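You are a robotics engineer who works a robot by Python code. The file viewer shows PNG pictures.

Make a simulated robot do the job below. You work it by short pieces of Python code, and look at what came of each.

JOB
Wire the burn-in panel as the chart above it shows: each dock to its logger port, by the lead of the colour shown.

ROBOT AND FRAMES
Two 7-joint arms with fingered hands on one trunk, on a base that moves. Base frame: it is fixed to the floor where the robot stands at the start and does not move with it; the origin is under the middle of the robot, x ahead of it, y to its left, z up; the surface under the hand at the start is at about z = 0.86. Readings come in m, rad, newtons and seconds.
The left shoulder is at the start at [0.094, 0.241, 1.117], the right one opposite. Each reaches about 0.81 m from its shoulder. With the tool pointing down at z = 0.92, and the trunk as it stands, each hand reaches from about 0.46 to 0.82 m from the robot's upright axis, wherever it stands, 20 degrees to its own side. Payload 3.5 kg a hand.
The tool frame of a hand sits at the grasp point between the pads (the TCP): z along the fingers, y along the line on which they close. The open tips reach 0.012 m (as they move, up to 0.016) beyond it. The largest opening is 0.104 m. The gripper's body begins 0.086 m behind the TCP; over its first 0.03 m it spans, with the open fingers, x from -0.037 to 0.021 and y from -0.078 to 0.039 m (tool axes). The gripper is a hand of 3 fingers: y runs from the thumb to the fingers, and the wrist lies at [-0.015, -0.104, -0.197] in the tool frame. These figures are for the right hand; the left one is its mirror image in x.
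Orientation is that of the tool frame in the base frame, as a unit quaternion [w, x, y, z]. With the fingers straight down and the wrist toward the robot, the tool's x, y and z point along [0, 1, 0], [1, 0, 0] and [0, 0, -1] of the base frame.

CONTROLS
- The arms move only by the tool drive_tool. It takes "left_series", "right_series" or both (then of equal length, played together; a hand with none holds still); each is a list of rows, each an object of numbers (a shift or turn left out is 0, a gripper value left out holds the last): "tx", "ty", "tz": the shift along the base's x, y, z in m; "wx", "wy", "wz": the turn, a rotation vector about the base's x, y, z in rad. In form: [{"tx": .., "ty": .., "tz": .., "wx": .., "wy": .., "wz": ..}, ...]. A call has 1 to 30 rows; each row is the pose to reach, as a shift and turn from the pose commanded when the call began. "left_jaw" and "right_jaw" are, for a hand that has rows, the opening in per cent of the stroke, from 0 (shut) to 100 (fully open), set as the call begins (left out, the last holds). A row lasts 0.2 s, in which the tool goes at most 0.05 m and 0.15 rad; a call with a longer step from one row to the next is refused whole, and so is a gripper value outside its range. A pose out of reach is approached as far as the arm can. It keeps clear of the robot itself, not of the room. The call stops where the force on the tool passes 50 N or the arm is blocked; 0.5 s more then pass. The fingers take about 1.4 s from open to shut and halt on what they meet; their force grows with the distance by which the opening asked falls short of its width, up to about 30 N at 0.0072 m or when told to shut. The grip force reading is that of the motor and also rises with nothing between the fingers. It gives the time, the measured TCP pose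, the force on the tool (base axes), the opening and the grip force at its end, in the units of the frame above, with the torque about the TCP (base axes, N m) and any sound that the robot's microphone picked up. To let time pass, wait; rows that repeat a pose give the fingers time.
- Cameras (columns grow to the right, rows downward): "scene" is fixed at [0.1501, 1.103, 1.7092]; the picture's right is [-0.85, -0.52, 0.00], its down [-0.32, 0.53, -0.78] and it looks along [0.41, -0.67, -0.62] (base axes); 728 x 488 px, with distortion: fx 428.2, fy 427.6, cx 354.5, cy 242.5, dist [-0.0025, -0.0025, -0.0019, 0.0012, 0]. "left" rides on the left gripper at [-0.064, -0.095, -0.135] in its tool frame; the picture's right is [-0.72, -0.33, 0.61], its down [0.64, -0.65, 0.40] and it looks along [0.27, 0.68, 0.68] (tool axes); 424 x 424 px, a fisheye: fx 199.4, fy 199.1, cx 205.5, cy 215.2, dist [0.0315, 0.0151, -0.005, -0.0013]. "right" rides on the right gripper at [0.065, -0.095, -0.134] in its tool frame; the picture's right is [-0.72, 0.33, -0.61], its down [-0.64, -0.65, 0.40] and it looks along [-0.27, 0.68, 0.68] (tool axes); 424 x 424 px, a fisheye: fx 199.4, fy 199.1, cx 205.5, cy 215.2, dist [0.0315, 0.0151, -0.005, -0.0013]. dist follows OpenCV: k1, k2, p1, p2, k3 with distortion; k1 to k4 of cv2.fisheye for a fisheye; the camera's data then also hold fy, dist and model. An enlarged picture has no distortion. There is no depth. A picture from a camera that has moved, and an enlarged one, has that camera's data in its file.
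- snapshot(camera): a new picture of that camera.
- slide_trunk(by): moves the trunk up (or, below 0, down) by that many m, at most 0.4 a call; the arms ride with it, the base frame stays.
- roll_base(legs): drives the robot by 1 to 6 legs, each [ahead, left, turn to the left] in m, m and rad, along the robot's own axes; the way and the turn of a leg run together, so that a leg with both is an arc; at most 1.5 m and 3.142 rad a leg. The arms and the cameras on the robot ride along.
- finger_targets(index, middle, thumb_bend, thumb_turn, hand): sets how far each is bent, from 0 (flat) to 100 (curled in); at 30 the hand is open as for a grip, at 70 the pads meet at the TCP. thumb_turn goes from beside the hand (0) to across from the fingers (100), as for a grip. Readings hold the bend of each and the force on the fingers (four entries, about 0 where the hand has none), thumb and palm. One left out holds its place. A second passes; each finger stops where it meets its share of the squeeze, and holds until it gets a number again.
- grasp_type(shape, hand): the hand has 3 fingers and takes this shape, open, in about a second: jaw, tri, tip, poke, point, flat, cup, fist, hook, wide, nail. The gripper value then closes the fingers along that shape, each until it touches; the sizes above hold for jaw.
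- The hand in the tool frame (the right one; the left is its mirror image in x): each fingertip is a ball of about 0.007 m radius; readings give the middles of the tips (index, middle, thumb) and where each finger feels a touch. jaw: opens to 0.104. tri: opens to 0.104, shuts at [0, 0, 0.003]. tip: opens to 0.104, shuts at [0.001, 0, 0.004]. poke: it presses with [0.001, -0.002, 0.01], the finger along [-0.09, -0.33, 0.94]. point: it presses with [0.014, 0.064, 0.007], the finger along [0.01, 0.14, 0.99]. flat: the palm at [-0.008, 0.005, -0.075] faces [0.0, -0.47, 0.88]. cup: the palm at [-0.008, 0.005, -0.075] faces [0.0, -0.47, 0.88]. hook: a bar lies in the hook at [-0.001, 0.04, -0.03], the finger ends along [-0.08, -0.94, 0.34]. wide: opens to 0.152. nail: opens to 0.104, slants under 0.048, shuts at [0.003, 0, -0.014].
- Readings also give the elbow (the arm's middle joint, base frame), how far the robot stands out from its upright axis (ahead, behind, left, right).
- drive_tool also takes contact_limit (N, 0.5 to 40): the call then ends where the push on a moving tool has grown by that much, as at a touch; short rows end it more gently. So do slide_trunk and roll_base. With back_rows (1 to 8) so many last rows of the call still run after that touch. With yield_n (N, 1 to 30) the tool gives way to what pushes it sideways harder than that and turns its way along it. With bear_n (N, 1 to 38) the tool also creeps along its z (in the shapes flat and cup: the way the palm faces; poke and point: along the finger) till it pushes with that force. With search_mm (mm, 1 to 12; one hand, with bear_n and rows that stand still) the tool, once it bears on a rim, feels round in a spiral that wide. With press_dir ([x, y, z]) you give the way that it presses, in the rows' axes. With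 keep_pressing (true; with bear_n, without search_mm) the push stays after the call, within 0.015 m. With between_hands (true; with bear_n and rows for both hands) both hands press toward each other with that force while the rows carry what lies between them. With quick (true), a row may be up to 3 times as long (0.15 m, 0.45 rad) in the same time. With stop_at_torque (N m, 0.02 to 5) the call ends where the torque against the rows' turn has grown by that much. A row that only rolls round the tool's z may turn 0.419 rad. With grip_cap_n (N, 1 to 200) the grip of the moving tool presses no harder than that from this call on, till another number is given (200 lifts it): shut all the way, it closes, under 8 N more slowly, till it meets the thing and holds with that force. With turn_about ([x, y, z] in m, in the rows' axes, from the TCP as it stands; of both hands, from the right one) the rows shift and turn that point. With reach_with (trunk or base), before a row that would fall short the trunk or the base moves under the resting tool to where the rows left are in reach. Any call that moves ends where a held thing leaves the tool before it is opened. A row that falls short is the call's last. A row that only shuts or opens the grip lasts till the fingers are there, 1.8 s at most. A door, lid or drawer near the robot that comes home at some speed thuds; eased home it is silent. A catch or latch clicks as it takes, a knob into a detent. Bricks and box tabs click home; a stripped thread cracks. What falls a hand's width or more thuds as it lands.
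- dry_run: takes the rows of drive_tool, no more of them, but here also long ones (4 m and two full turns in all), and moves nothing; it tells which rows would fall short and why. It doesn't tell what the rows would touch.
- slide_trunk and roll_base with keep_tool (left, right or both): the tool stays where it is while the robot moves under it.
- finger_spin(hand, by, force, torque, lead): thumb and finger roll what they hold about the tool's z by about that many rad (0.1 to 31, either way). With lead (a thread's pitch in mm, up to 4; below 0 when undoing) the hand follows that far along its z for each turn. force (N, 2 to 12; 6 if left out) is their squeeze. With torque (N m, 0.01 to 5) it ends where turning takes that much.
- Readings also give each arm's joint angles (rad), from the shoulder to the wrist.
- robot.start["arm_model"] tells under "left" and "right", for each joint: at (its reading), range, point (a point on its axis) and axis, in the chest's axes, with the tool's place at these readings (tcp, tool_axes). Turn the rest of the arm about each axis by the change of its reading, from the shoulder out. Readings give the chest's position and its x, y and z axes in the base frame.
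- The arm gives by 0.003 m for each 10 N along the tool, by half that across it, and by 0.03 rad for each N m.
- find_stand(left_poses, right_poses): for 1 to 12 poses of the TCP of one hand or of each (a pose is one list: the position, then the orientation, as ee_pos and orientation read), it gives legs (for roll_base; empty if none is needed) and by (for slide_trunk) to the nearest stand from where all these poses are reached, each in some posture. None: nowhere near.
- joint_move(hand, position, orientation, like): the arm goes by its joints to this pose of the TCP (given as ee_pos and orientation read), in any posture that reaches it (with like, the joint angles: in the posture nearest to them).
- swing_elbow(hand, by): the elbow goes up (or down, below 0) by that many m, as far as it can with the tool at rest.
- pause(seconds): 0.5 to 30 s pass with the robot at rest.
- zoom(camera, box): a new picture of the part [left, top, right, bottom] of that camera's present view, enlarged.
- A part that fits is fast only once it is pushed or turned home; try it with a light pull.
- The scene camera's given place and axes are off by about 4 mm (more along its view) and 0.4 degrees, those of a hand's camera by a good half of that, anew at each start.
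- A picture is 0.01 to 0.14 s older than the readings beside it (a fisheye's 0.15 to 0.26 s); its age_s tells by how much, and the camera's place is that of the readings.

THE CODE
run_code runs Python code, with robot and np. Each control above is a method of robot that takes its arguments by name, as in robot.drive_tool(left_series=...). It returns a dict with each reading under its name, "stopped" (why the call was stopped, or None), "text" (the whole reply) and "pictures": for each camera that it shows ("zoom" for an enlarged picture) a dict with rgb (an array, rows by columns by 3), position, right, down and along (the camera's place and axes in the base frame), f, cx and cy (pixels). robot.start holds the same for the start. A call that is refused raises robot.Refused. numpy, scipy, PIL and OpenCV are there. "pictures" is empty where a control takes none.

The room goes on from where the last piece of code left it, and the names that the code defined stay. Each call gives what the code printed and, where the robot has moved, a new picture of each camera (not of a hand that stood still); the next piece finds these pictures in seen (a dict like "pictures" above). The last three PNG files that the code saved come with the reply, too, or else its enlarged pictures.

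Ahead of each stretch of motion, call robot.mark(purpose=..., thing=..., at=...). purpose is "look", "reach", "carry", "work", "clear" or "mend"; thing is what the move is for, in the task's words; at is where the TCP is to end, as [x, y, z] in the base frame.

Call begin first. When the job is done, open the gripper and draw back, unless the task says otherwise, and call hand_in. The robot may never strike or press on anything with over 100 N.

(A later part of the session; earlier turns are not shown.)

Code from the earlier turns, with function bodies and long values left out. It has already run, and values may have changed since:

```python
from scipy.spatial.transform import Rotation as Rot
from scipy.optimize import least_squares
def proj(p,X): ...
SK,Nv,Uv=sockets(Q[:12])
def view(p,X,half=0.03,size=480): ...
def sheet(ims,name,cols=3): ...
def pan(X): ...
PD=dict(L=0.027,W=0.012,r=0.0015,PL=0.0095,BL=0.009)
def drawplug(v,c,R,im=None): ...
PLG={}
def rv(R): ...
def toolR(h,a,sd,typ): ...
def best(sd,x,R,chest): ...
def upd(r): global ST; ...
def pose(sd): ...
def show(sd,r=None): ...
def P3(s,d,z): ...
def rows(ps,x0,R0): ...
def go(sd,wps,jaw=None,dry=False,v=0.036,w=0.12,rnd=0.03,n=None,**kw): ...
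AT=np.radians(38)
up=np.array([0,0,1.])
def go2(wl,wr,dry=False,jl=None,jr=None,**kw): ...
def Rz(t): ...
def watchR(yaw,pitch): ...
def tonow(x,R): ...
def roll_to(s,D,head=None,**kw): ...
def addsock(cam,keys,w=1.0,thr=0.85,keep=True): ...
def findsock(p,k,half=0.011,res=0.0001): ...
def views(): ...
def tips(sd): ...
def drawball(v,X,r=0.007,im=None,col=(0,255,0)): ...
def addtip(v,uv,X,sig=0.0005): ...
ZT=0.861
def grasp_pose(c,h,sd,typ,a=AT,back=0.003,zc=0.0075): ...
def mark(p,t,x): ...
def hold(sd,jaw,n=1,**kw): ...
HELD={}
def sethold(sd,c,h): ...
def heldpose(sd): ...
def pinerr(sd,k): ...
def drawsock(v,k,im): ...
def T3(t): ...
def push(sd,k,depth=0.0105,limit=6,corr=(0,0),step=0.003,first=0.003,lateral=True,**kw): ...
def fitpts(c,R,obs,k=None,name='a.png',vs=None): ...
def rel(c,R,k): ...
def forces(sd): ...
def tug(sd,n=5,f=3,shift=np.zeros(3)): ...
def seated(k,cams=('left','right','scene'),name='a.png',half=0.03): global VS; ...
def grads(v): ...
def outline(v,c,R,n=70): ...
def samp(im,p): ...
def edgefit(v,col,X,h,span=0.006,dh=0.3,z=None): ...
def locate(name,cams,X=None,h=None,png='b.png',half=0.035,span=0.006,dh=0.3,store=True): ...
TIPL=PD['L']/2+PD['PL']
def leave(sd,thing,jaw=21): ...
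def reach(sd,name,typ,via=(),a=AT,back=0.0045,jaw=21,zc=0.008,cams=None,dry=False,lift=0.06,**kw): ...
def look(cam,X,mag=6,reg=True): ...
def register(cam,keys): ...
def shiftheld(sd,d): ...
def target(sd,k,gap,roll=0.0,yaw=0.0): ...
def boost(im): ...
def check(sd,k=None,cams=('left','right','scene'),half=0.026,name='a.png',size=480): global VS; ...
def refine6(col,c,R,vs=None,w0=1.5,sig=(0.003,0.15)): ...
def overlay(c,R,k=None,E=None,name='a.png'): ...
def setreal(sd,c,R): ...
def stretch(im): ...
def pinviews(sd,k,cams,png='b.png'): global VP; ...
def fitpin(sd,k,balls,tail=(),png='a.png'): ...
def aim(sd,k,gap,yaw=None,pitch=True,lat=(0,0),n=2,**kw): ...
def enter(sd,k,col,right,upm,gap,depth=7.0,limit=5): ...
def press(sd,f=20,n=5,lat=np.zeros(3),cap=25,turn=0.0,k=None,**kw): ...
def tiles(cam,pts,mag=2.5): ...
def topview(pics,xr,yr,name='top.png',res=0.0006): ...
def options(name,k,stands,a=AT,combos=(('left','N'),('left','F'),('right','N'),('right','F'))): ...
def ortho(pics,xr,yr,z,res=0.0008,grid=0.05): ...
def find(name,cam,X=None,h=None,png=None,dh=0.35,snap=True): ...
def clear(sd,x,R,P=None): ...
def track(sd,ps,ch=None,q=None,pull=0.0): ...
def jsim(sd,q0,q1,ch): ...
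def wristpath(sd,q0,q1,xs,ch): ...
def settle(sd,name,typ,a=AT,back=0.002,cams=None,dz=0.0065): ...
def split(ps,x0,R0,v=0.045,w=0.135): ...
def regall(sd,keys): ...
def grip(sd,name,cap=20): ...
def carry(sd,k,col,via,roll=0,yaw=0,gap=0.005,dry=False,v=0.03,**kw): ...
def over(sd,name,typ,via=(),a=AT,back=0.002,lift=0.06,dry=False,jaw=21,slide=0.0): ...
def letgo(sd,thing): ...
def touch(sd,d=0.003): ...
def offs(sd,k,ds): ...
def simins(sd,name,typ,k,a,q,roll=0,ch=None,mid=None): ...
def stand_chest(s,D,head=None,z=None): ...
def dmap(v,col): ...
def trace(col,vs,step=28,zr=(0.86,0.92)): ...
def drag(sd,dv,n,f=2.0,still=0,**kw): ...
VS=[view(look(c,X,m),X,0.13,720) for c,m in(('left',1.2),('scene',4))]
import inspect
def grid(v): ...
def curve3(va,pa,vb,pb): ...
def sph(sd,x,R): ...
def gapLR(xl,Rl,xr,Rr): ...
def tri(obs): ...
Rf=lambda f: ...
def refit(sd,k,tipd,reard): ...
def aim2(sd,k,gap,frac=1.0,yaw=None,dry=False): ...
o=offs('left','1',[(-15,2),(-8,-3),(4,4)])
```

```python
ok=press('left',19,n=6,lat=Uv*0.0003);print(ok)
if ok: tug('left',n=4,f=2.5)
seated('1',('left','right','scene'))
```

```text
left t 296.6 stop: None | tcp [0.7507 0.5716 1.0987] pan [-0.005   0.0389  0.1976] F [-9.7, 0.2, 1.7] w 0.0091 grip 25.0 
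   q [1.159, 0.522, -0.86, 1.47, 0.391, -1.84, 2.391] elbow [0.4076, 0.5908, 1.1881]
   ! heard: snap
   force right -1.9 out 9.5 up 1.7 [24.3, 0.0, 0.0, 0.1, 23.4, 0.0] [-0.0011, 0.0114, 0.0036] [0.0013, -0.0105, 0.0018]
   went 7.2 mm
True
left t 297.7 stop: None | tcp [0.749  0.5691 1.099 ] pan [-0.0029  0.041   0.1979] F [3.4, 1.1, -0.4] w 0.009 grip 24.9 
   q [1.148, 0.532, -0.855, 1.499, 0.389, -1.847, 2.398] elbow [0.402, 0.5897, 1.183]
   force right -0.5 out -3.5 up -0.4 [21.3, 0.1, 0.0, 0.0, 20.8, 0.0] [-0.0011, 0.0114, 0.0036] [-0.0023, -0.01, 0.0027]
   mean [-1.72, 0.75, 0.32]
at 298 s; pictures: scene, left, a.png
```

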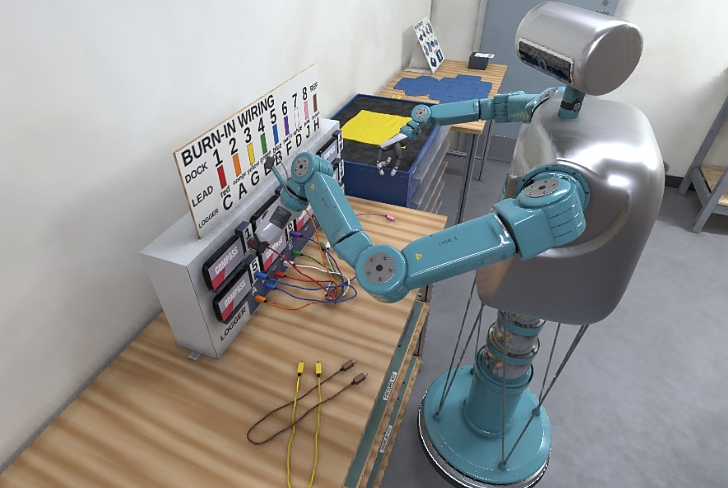

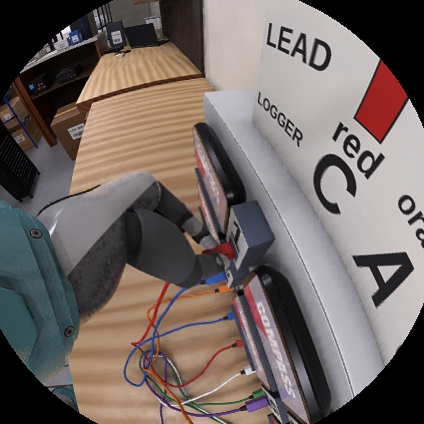

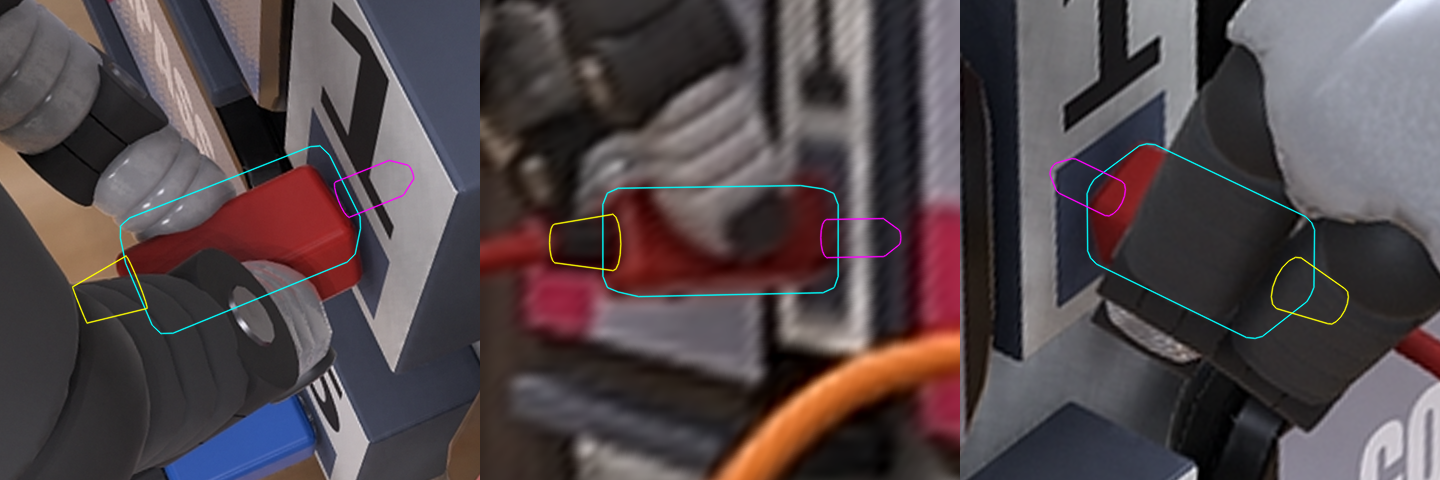

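```python
register('right','FGH3478R')
topview(tiles('right',[P3(s,d,ZT) for s,d in((0.5,0.12),(0.5,0.22),(0.3,0.07),(0.3,0.24),(0.42,0.25),(0.15,0.2))],2.5),(0.52,0.9),(-0.05,0.5),'b.png',0.0004)
X=P3(0.2,0.15,ZT+0.05)
sheet([boost(view(look(c,X,m),X,0.16,760)['rgb']) for c,m in(('left',1.6),('right',2.5))],'a.png')
```

```text
register right ['F', 'G', 'H', '3', '4', '7', '8'] shift mm [ 1.2  0.9 -0.3] turn mrad [-1.6 -0.6  0.1] worst 0.5
at 298 s; pictures: b.png, a.png
```

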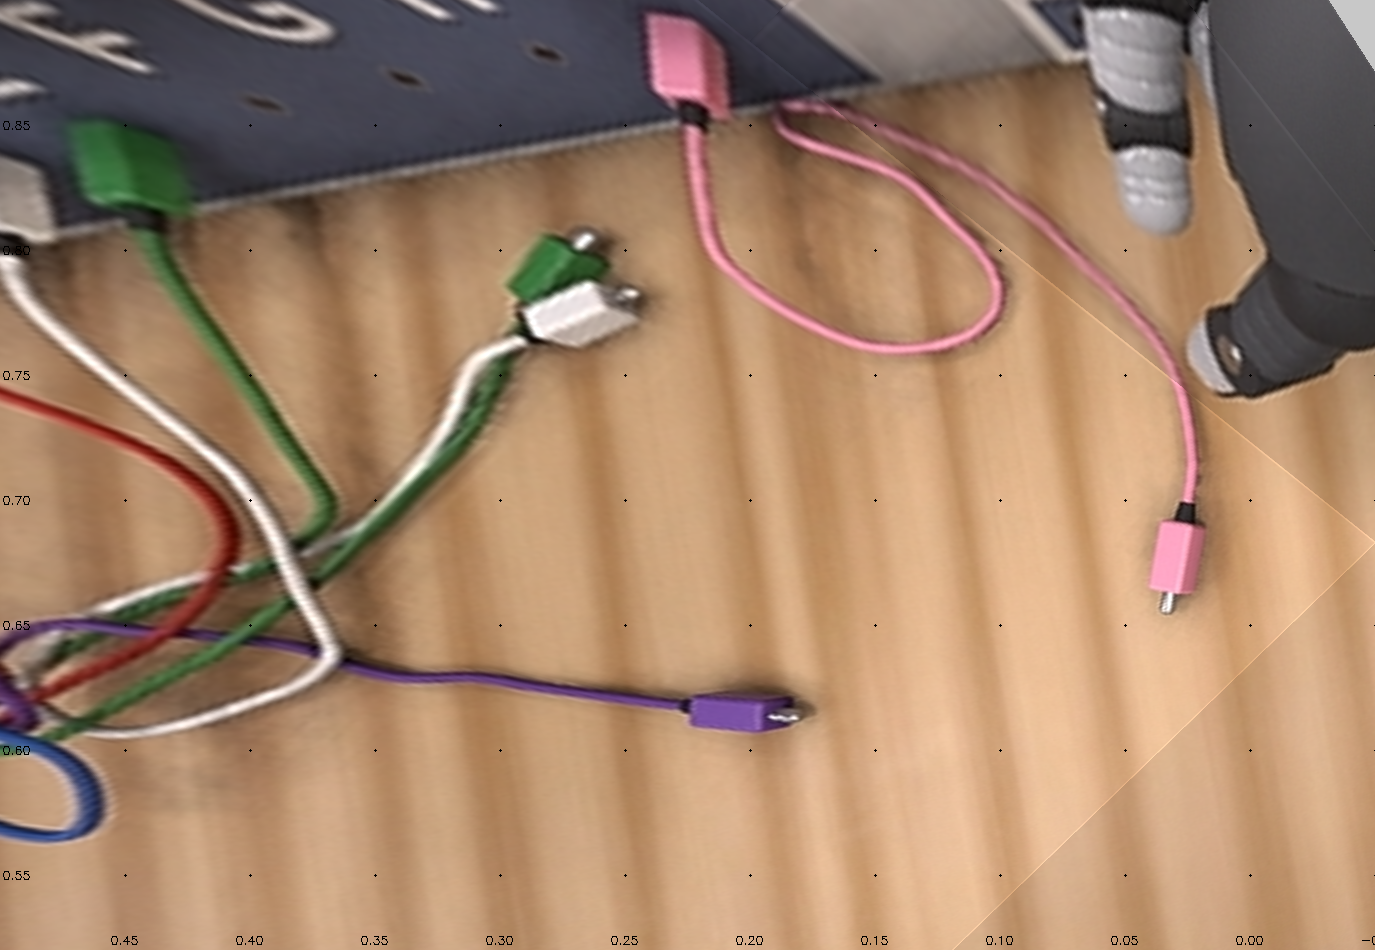

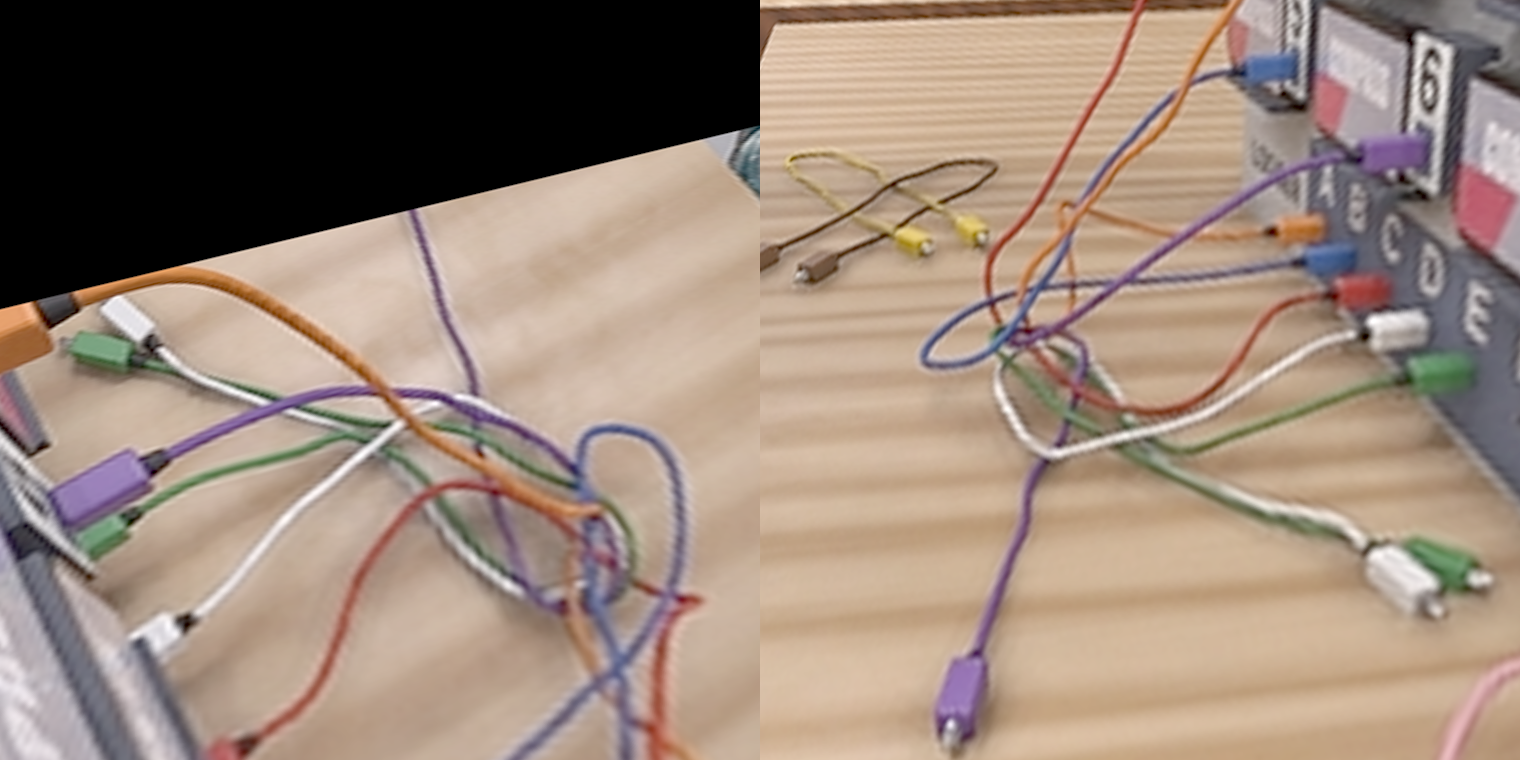

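```python
ims=[]
for n,xy,h in(('white1',(0.775,0.27),-58),('green2',(0.793,0.277),-35),('purple1',(0.615,0.205),-92),('pink2',(0.678,0.028),170)):
    ims+=find(n,'right',xy,h,dh=0.5);print('    pan',pan(PLG[n][0]))
for n,xy,h in(('yellow1',(0.573,0.668),-63),('yellow2',(0.537,0.648),-54),('brown1',(0.483,0.605),-114),('brown2',(0.443,0.618),-113)):
    ims+=find(n,'scene',xy,h,snap=False);print('    pan',pan(PLG[n][0]))
sheet(ims,'a.png',4)
S=[(0.287,0.666),(0.15,0.666),(0.0,0.666),(-0.2,0.666),(0.45,0.666),(0.6,0.666)]
options('white1','7',S[:2]+S[4:5],combos=(('right','N'),('left','F')))
options('green2','4',S[:2]+S[4:5],combos=(('right','N'),('left','N')))
options('purple1','F',S[:2]+S[4:5],combos=(('right','N'),('left','F')))
options('yellow2','G',S,combos=(('right','N'),('left','F'),('left','N')))
options('brown2','H',S,combos=(('right','N'),('left','F'),('left','N')))
```

```text
white1 right [0.7739 0.2655 0.867 ] -65.7 deg, err 0.10, edges 1.00
    pan [ 0.3004  0.0697 -0.0341]
   green2 right [0.7895 0.2744 0.867 ] -35.9 deg, err 0.07, edges 0.73
    pan [ 0.2944  0.0528 -0.0341]
   purple1 right [0.616  0.2015 0.867 ] -95.4 deg, err 0.03, edges 0.97
    pan [ 0.3358  0.2364 -0.0341]
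   pink2 right [0.6774 0.0283 0.867 ] 169.3 deg, err 0.05, edges 1.00
    pan [ 0.517   0.2063 -0.0341]
   yellow1 scene [0.572  0.6704 0.867 ] -62.3 deg, err 0.05, edges 1.00
    pan [-0.1336  0.1976 -0.0341]
   yellow2 scene [0.5355 0.6501 0.867 ] -52.1 deg, err 0.08, edges 1.00
    pan [-0.12    0.237  -0.0341]
   brown1 scene [0.4831 0.6055 0.867 ] -110.8 deg, err 0.04, edges 1.00
    pan [-0.0853  0.2964 -0.0341]
   brown2 scene [0.4419 0.6224 0.867 ] -111.1 deg, err 0.05, edges 1.00
    pan [-0.1091  0.3341 -0.0341]
white1 -> 7 [(0.287, 0.666), (0.15, 0.666), (0.45, 0.666)]
   right N    --/ 0.86 |  0.48/ 0.89 |    --/ 0.38   wrist s,d [0.19 0.24]
   left  F  0.46/   -- | -0.04/   -- |  0.84/ 0.33   wrist s,d [0.19 0.24]
green2 -> 4 [(0.287, 0.666), (0.15, 0.666), (0.45, 0.666)]
   right N  0.30/ 0.84 |  0.67/ 0.58 |    --/ 0.77   wrist s,d [0.28 0.26]
   left  N    --/   -- |    --/   -- |    --/ 0.45   wrist s,d [0.09 0.06]
purple1 -> F [(0.287, 0.666), (0.15, 0.666), (0.45, 0.666)]
   right N  0.13/ 0.12 |  0.30/ 0.48 |    --/   --   wrist s,d [0.15 0.33]
   left  F  0.59/   -- |  0.35/   -- |  0.50/ 0.43   wrist s,d [0.15 0.33]
yellow2 -> G [(0.287, 0.666), (0.15, 0.666), (0.0, 0.666), (-0.2, 0.666), (0.45, 0.666), (0.6, 0.666)]
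   right N    --/ 0.34 |    --/ 0.49 |    --/ 0.17 |  0.42/   -- |    --/   -- |    --/   --   wrist s,d [-0.19  0.43]
   left  F  0.52/   -- |  0.24/   -- |  0.19/   -- |  0.35/   -- |  0.55/ 0.22 |    --/ 0.36   wrist s,d [-0.19  0.43]
   left  N    --/ 0.24 |  0.58/   -- |  0.85/   -- |  0.58/   -- |    --/ 0.49 |    --/ 0.17   wrist s,d [-0.32  0.19]
brown2 -> H [(0.287, 0.666), (0.15, 0.666), (0.0, 0.666), (-0.2, 0.666), (0.45, 0.666), (0.6, 0.666)]
   right N    --/ 0.44 |    --/ 0.45 |    --/   -- |  0.05/   -- |    --/   -- |    --/   --   wrist s,d [-0.31  0.37]
   left  F  0.81/   -- |  0.52/   -- |  0.31/   -- |  0.46/   -- |    --/   -- |    --/ 0.42   wrist s,d [-0.31  0.37]
   left  N  0.19/-0.19 |  0.24/   -- |  0.33/   -- |    --/   -- |    --/ 0.48 |    --/ 0.36   wrist s,d [-0.17  0.14]
at 298 s; pictures: a.png
```

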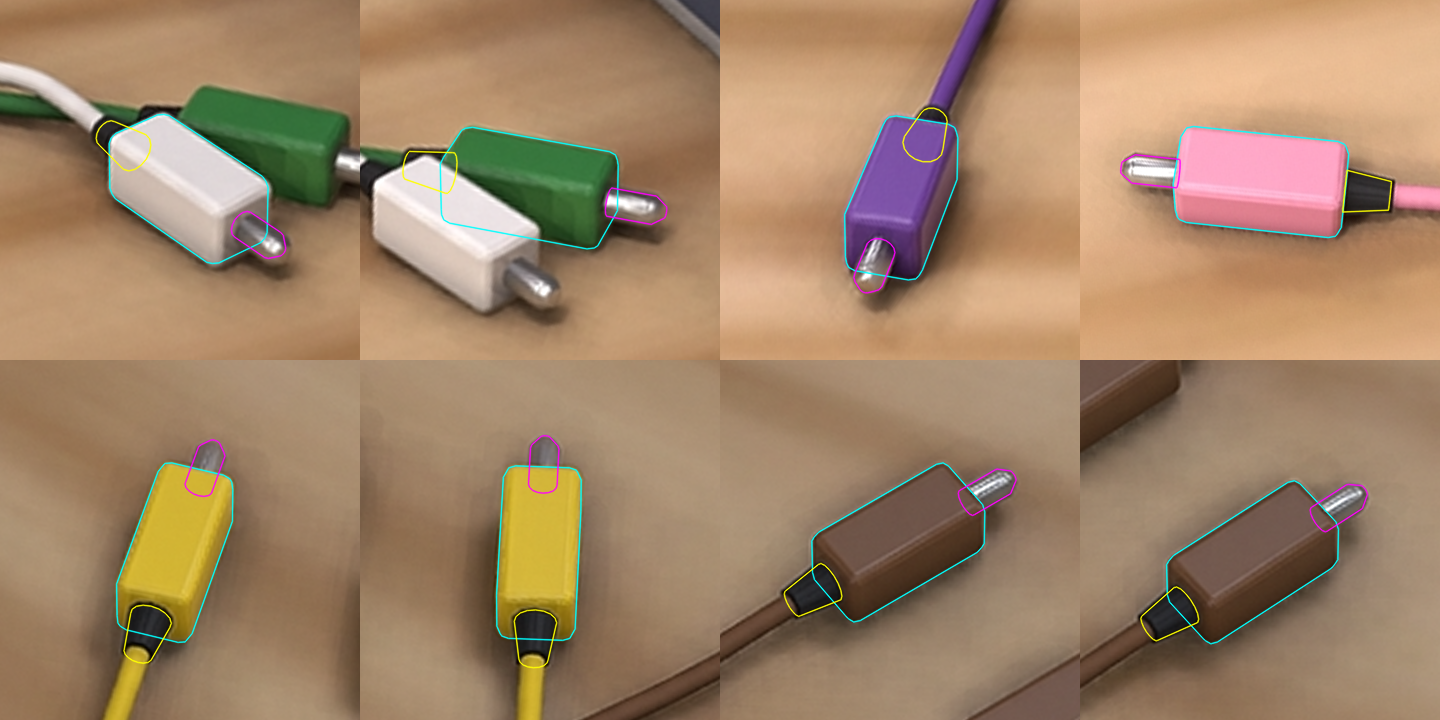

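```python
v=letgo('left','red lead');x0,R0=pose('left');Rw=toolR(np.radians(-65),np.radians(45),'left','F');w=rv(Rw@R0.T);Rf=lambda f:Rot.from_rotvec(w*f).as_matrix()@R0
W=[(v[0]+up*0.004,Rf(0.08)),(P3(0.07,0.16,ZT+0.30),Rw)]
ps=go('left',W,dry=True);q=track('left',ps);print(best('left',*W[-1],stand_chest(0.16,0.666))[:2])
```

```text
left t 299.2 stop: None | tcp [0.7487 0.5689 1.0995] pan [-0.0027  0.0413  0.1984] F [-0.7, 0.7, 0.2] w 0.0221 grip 0.1 
   q [1.147, 0.532, -0.855, 1.501, 0.391, -1.85, 2.398] elbow [0.4047, 0.5953, 1.1827]
   fingers [0.0, 0.0, 0.0, 0.1, 0.1, 0.0] [[0.0001, 0.0187, 0.0045], [0.0081, -0.0036, -0.0492], [0.0002, -0.019, 0.0024]]
14 rows: every row is in reach
left fingertips at the last pose, as now bent (base frame): [[0.661, 0.481, 1.157], [0.622, 0.512, 1.188], [0.627, 0.466, 1.158]]
  track: err 0.0000 margin 0.12 (end 0.41) elbow z 1.187 panel 0.015 bench 0.245 [ 0.86  1.14 -0.65  2.1   1.09 -0.95  1.39]
(np.float64(0.026640781264447466), array([ 0.7487,  0.4769, -0.4752,  2.1366,  0.6339, -1.4664,  1.3765]))
at 299 s; pictures: scene, left
```

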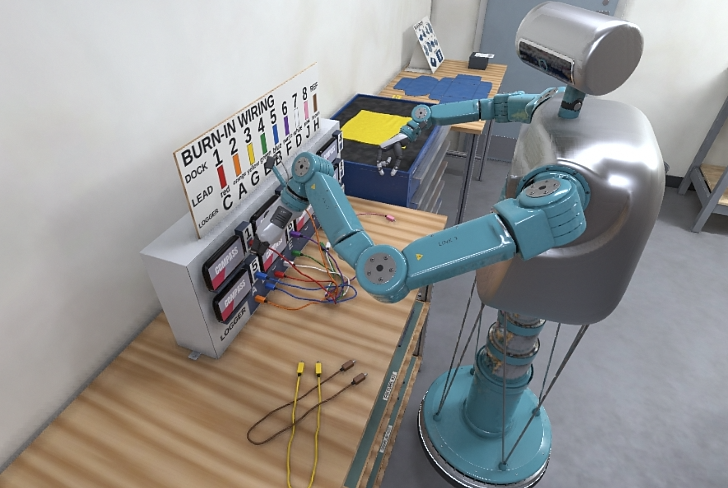

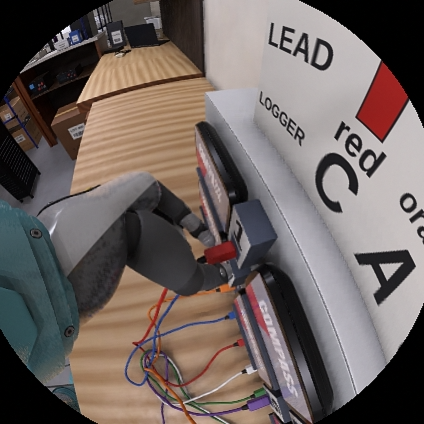

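```python
Rw=toolR(np.radians(-60),np.radians(45),'left','F');w=rv(Rw@R0.T)
W=[(v[0]+up*0.004,Rf(0.08)),(P3(-0.055,0.16,ZT+0.25),Rf(0.6)),(P3(-0.07,0.24,ZT+0.12),Rw)]
ps=go('left',W,dry=True);q=track('left',ps)
go('left',W)
mark('reach','plug of the white lead',PLG['white1'][0]);roll_to(0.16,0.666);show('left');show('right')
seated('1',('scene',))
```

```text
14 rows: every row is in reach
left fingertips at the last pose, as now bent (base frame): [[0.557, 0.607, 0.977], [0.516, 0.634, 1.008], [0.525, 0.589, 0.978]]
  track: err 0.0001 margin 0.11 (end 0.26) elbow z 1.185 panel 0.014 bench 0.117 [ 0.24  1.57 -0.84  1.96 -0.39 -0.06  2.74]
left t 302.8 stop: None | tcp [0.5388 0.6014 0.9809] pan [-0.0715  0.2423  0.0798] F [-0.4, 0.6, 0.1] w 0.0221 grip 0.1 
   q [0.246, 1.567, -0.853, 1.95, -0.517, -0.058, 2.869] elbow [0.156, 0.7164, 1.2791]
base None [0.1587, 0.2976, 0.175] [ 0.161   0.6697 -0.9011] chest [0.1837, 0.2989, 1.2974]
left t 304.6 stop: None | tcp [0.5177 0.7236 0.98  ] pan [-0.1955  0.2417  0.0789] F [0.0, 1.3, 0.1] w 0.0221 grip 0.0 
   q [0.248, 1.567, -0.853, 1.95, -0.515, -0.058, 2.866] elbow [0.1323, 0.8436, 1.2771]
right t 304.6 stop: None | tcp [0.7142 0.0746 0.992 ] pan [0.4779 0.1619 0.0909] F [0.3, -0.2, -0.4] w 0.0213 grip 0.0 
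   q [0.881, 1.101, -1.023, 1.361, 2.138, -0.819, -0.248] elbow [0.4175, -0.1671, 1.1974]
at 305 s; pictures: scene, right, left, a.png
```

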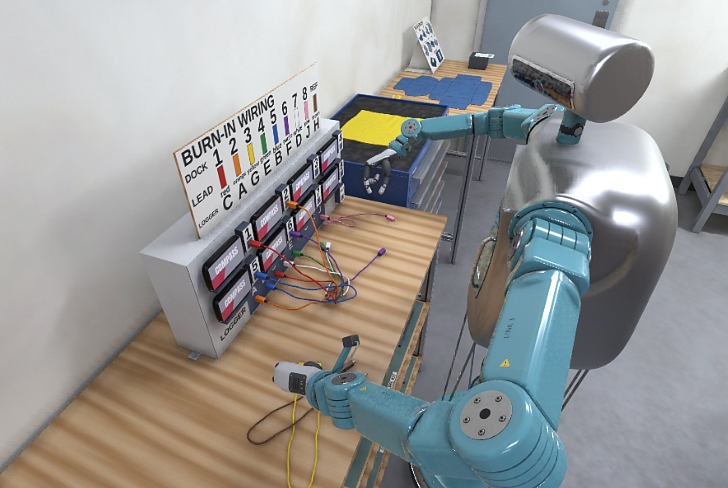

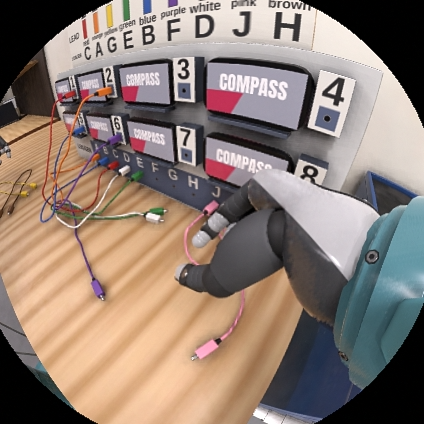

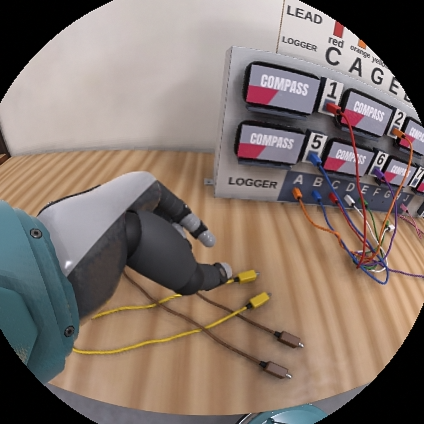

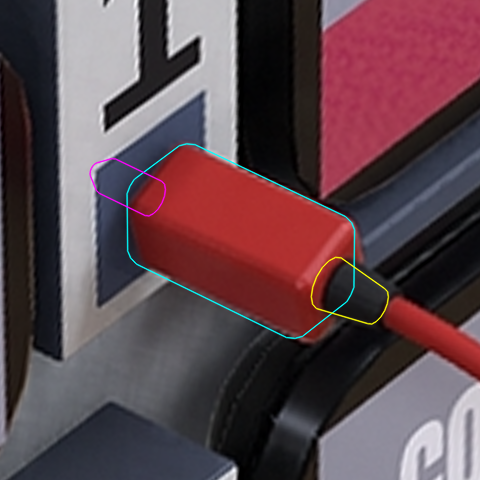

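```python
register('right','FGH347')
ims=find('white1','right',snap=False)+find('green2','right',snap=False)+find('white1','scene',snap=False)+find('green2','scene',snap=False);sheet(ims,'a.png',4)
c,h=PLG['white1'];f=np.array([np.cos(h),np.sin(h),0]);l=np.array([-np.sin(h),np.cos(h),0]);cg,hg=PLG['green2']
print('green in white frame',((cg-c)@f*1e3).round(1),((cg-c)@l*1e3).round(1),np.degrees(hg-h))
xg,Rg=grasp_pose(c,h,'right','N',AT,0.0,0.009)
xs=xg+f*0.023-l*0.0105;x0,R0=pose('right');w=rv(Rg@R0.T)
W=[(P3(0.38,0.13,ZT+0.11),Rot.from_rotvec(w*0.65).as_matrix()@R0),(xs+up*0.05,Rg),(xs+up*0.014,Rg)]
ps=go('right',W,dry=True);track('right',ps);print(clear('right',xs,Rg),clear('right',xg+l*0.0015,Rg))
```

```text
register right ['F', 'G', 'H', '3', '4', '7'] shift mm [2.  1.6 0.7] turn mrad [-1.6 -0.5  0.1] worst 0.6
   white1 right [0.7741 0.2645 0.867 ] -65.8 deg, err 0.08, edges 1.00
   green2 right [0.7894 0.2742 0.867 ] -36.0 deg, err 0.08, edges 0.70
   white1 scene [0.7741 0.262  0.867 ] -64.1 deg, err 0.10, edges 0.92
   green2 scene [0.7888 0.2721 0.867 ] -45.6 deg, err 0.14, edges 0.68
green in white frame -2.6 17.6 18.515734717357603
15 rows: every row is in reach
right fingertips at the last pose, as now bent (base frame): [[0.791, 0.246, 0.884], [0.76, 0.26, 0.93], [0.758, 0.23, 0.885]]
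  track: err 0.0000 margin 0.67 (end 0.67) elbow z 1.155 panel 0.008 bench 0.031 [ 1.15  0.26 -1.65  1.2   0.24 -1.25  0.84]
(np.float64(0.027327922126567473), np.float64(0.0165453490016343)) (np.float64(0.02205414921376511), np.float64(0.0165453490016343))
at 305 s; pictures: scene, a.png
```

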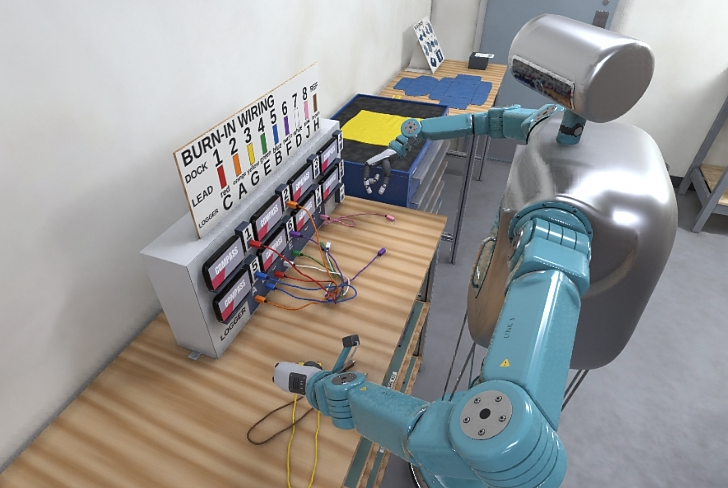

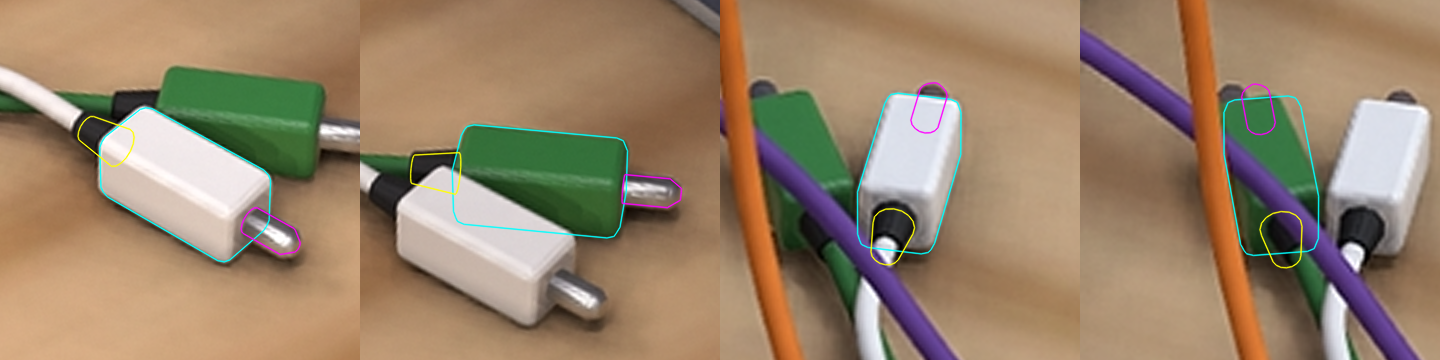

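```python
PLG['white1']=(np.array([0.7741,0.2638,0.867]),np.radians(-65.3));PLG['green2']=(np.array([0.7894,0.274,0.867]),np.radians(-36))
c,h=PLG['white1'];f=np.array([np.cos(h),np.sin(h),0]);l=np.array([-np.sin(h),np.cos(h),0])
xg,Rg=grasp_pose(c,h,'right','N',AT,0.0,0.009);xs=xg+f*0.024-l*0.0105
W=[(P3(0.385,0.135,ZT+0.10),Rot.from_rotvec(w*0.7).as_matrix()@R0),(xs+up*0.04-Nv*0.018,Rg),(xs+up*0.012,Rg)]
ps=go('right',W,dry=True);track('right',ps)
go('right',W,jaw=29);T=tips('right');print([((t-c)@f*1e3).round(1) for t in T],[((t-c)@l*1e3).round(1) for t in T])
X=c+f*0.01;V=[view(look(cm,X),X,0.04,560) for cm in('scene','right')]
sheet([drawplug(v,PLG['green2'][0],Rz(PLG['green2'][1]),drawplug(v,c,Rz(h))) for v in V],'a.png')
```

```text
15 rows: every row is in reach
right fingertips at the last pose, as now bent (base frame): [[0.791, 0.247, 0.882], [0.761, 0.261, 0.928], [0.758, 0.232, 0.883]]
  track: err 0.0000 margin 0.64 (end 0.65) elbow z 1.152 panel 0.023 bench 0.029 [ 1.14  0.25 -1.62  1.17  0.23 -1.26  0.84]
right t 308.0 stop: None | tcp [0.7746 0.2415 0.8866] pan [ 0.3242  0.0732 -0.0145] F [-1.2, -0.1, 0.7] w 0.0282 grip 0.2 
   q [1.127, 0.244, -1.597, 1.178, 0.218, -1.272, 0.827] elbow [0.5098, 0.0675, 1.1503]
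[np.float64(22.9), np.float64(-3.0), np.float64(22.8)] [np.float64(12.8), np.float64(-12.6), np.float64(-31.1)]
at 308 s; pictures: scene, right, a.png
```

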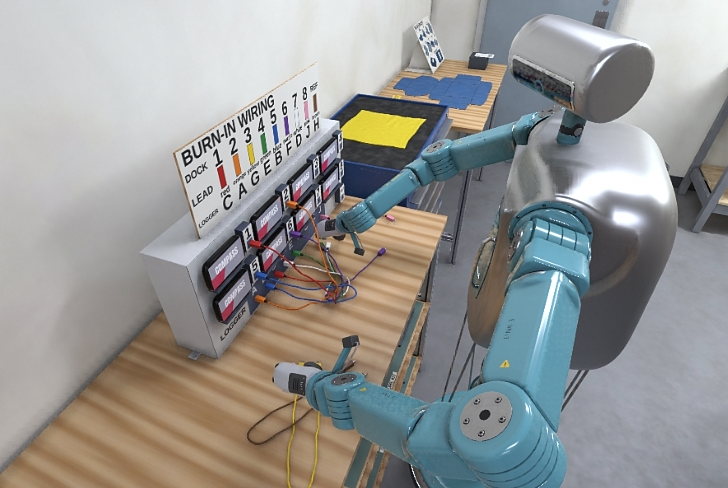

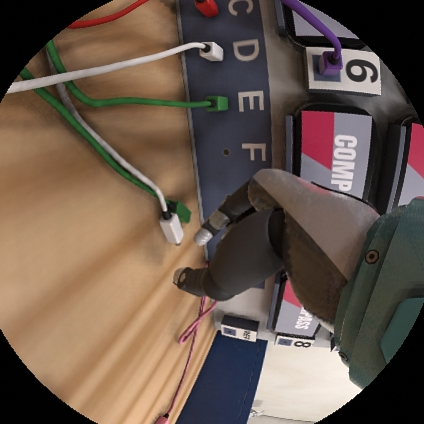

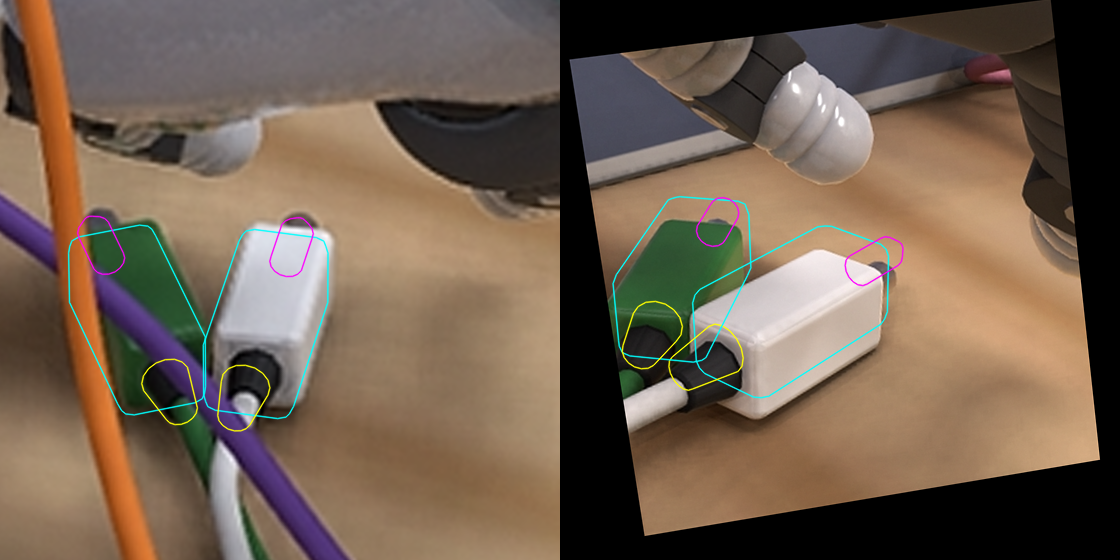

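```python
x0,R0=pose('right');zb=-0.0135
pts=[up*zb*0.5,up*zb-f*0.001+l*0.001,up*zb-f*0.006+l*0.006,up*zb-f*0.012+l*0.0095,up*zb-f*0.019+l*0.011,up*zb-f*0.025+l*0.0105]
upd(robot.drive_tool(right_series=[T3(p) for p in pts],contact_limit=3));show('right');T=tips('right');print([((t-c)@f*1e3).round(1) for t in T],[((t-c)@l*1e3).round(1) for t in T],T[:,2])
X=c;V=[view(look(cm,X),X,0.04,560) for cm in('scene','right')]
sheet([drawplug(v,c,Rz(h)) for v in V],'a.png')
```

```text
right t 309.3 stop: stopped in row 3 (right hand): the force on the tool changed by as much as was asked; the commanded pose now lies on the row's line, as far along as the tool got | tcp [0.7744 0.2418 0.8743] pan [ 0.3238  0.0733 -0.0268] F [0.4, 0.6, -0.5] w 0.0304 grip 0.1 
   q [1.107, 0.229, -1.597, 1.134, 0.201, -1.243, 0.834] elbow [0.5077, 0.0716, 1.1415]
[np.float64(22.5), np.float64(-3.1), np.float64(22.4)] [np.float64(12.8), np.float64(-12.8), np.float64(-31.1)] [0.8712 0.9174 0.8721]
at 309 s; pictures: scene, right, a.png
```

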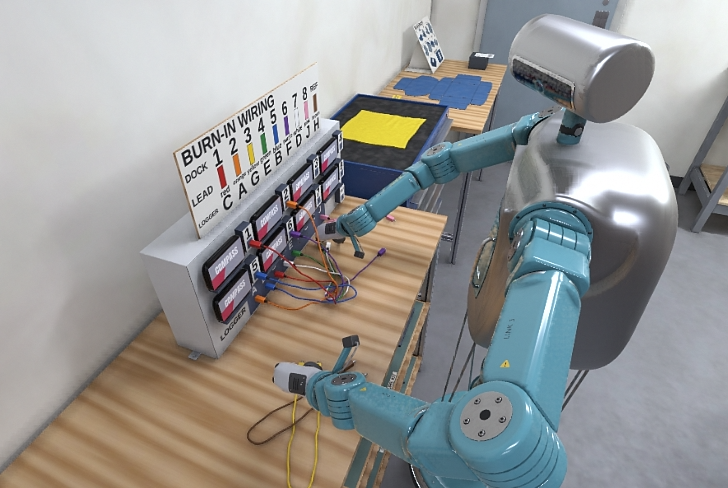

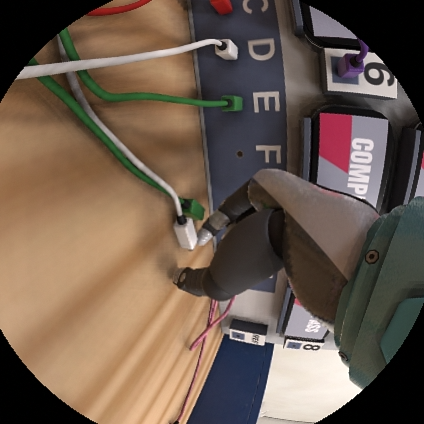

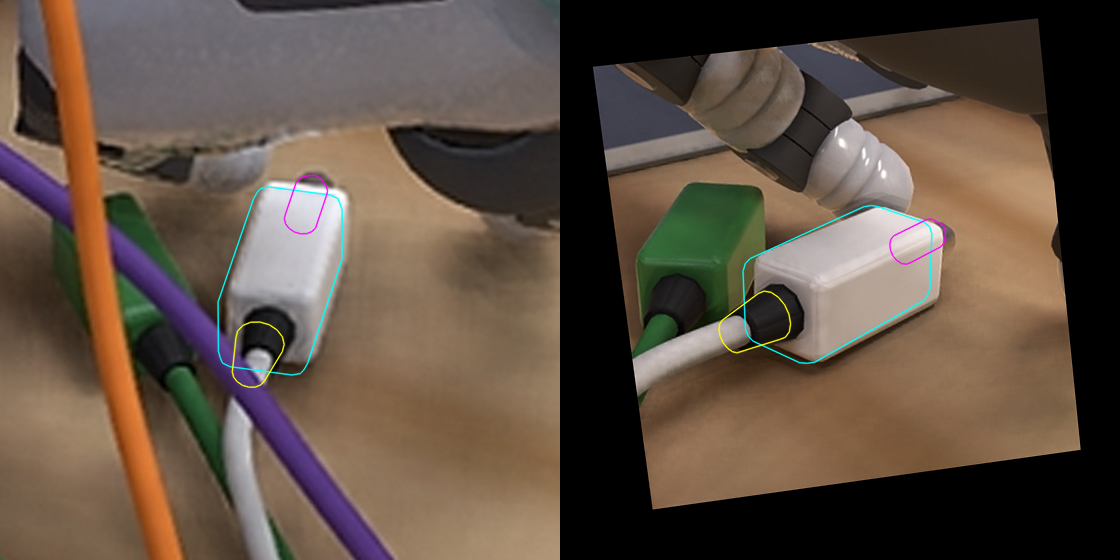

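```python
zb=0.0005
pts=[up*zb-f*0.002+l*0.005,up*zb-f*0.007+l*0.009,up*zb-f*0.013+l*0.0105,up*zb-f*0.019+l*0.0105,up*zb-f*0.0235+l*0.0095]
upd(robot.drive_tool(right_series=[T3(p) for p in pts],contact_limit=4));show('right');T=tips('right');print([((t-c)@f*1e3).round(1) for t in T],[((t-c)@l*1e3).round(1) for t in T],T[:,2])
X=c;V=[view(look(cm,X),X,0.04,560) for cm in('scene','right')]
sheet([drawplug(v,c,Rz(h)) for v in V],'a.png')
```

```text
right t 310.8 stop: None | tcp [0.7734 0.267  0.8762] pan [ 0.2988  0.0699 -0.0249] F [-0.7, 0.6, -0.3] w 0.0305 grip 0.1 
   q [1.107, 0.147, -1.587, 1.054, 0.201, -1.244, 0.826] elbow [0.5063, 0.0959, 1.1436]
[np.float64(-0.9), np.float64(-26.4), np.float64(-0.9)] [np.float64(22.4), np.float64(-3.2), np.float64(-21.5)] [0.8731 0.9193 0.874 ]
at 311 s; pictures: scene, right, a.png
```

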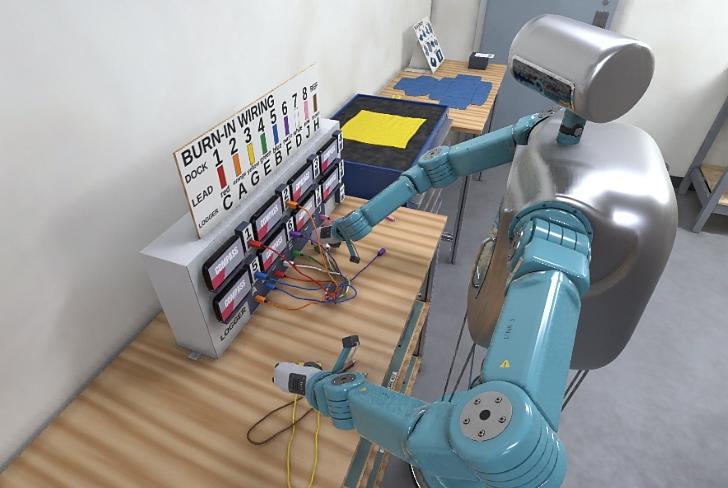

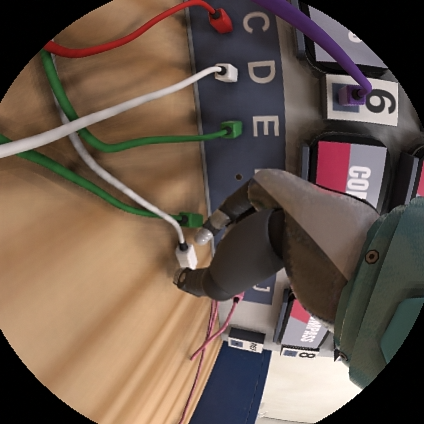

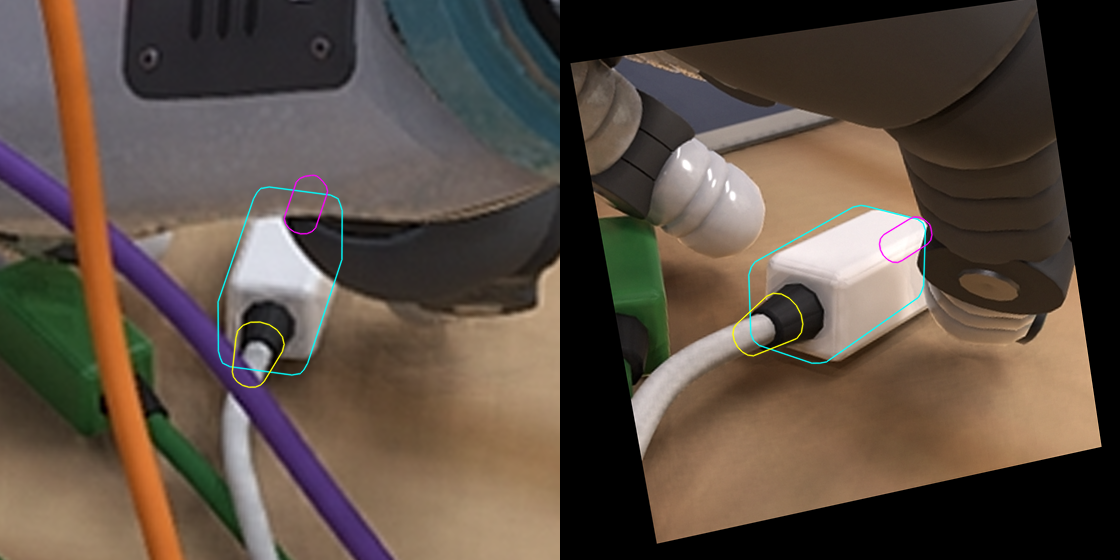

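```python
ims=find('white1','right',snap=False,dh=0.2);sheet(ims,'b.png');c1,h1=PLG['white1'];print(((c1-c)@f*1e3).round(1),((c1-c)@l*1e3).round(1))
PLG['white1']=(c+f*0.0015-l*0.001,h);settle('right','white1','N',dz=0.005)
```

```text
white1 right [0.773 0.261 0.867] -69.7 deg, err 0.10, edges 0.81
2.1 -2.1
right t 311.9 stop: stopped in row 2 (right hand): the force on the tool changed by as much as was asked; the commanded pose now lies on the row's line, as far along as the tool got | tcp [0.7743 0.2675 0.8741] pan [ 0.2985  0.0689 -0.027 ] F [-0.1, 0.8, -0.8] w 0.0303 grip 0.1 
   q [1.103, 0.147, -1.587, 1.049, 0.197, -1.241, 0.826] elbow [0.5048, 0.0972, 1.1404]
   tips z [0.871  0.8719]
at 312 s; pictures: scene, b.png, a.png
```

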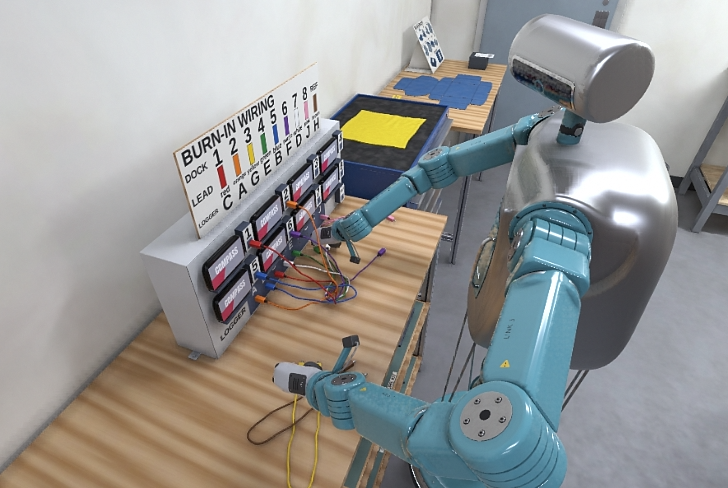

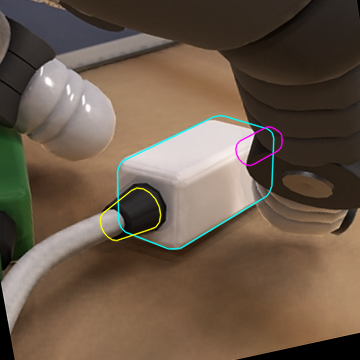

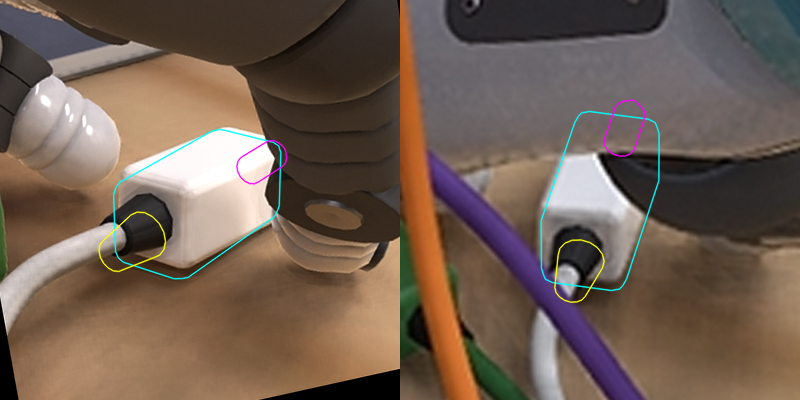

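```python
ok=grip('right','white1');check('right',None,('right','scene'))
```

```text
right t 313.6 stop: None | tcp [0.7723 0.2669 0.8749] pan [ 0.2987  0.071  -0.0262] F [-0.7, 0.7, -0.6] w 0.0094 grip 19.7 
   q [1.101, 0.15, -1.587, 1.056, 0.195, -1.244, 0.827] elbow [0.5052, 0.0972, 1.1399]
   fingers [18.3, 0.1, 0.0, 0.0, 18.3, 0.0] [[0.0013, 0.0096, 0.0042], [-0.0071, -0.0035, -0.0519], [-0.0011, -0.0128, 0.0016]]
held at [ 0.0008 -0.0016  0.0093]
   square grip
at 314 s; pictures: scene, right, a.png
```

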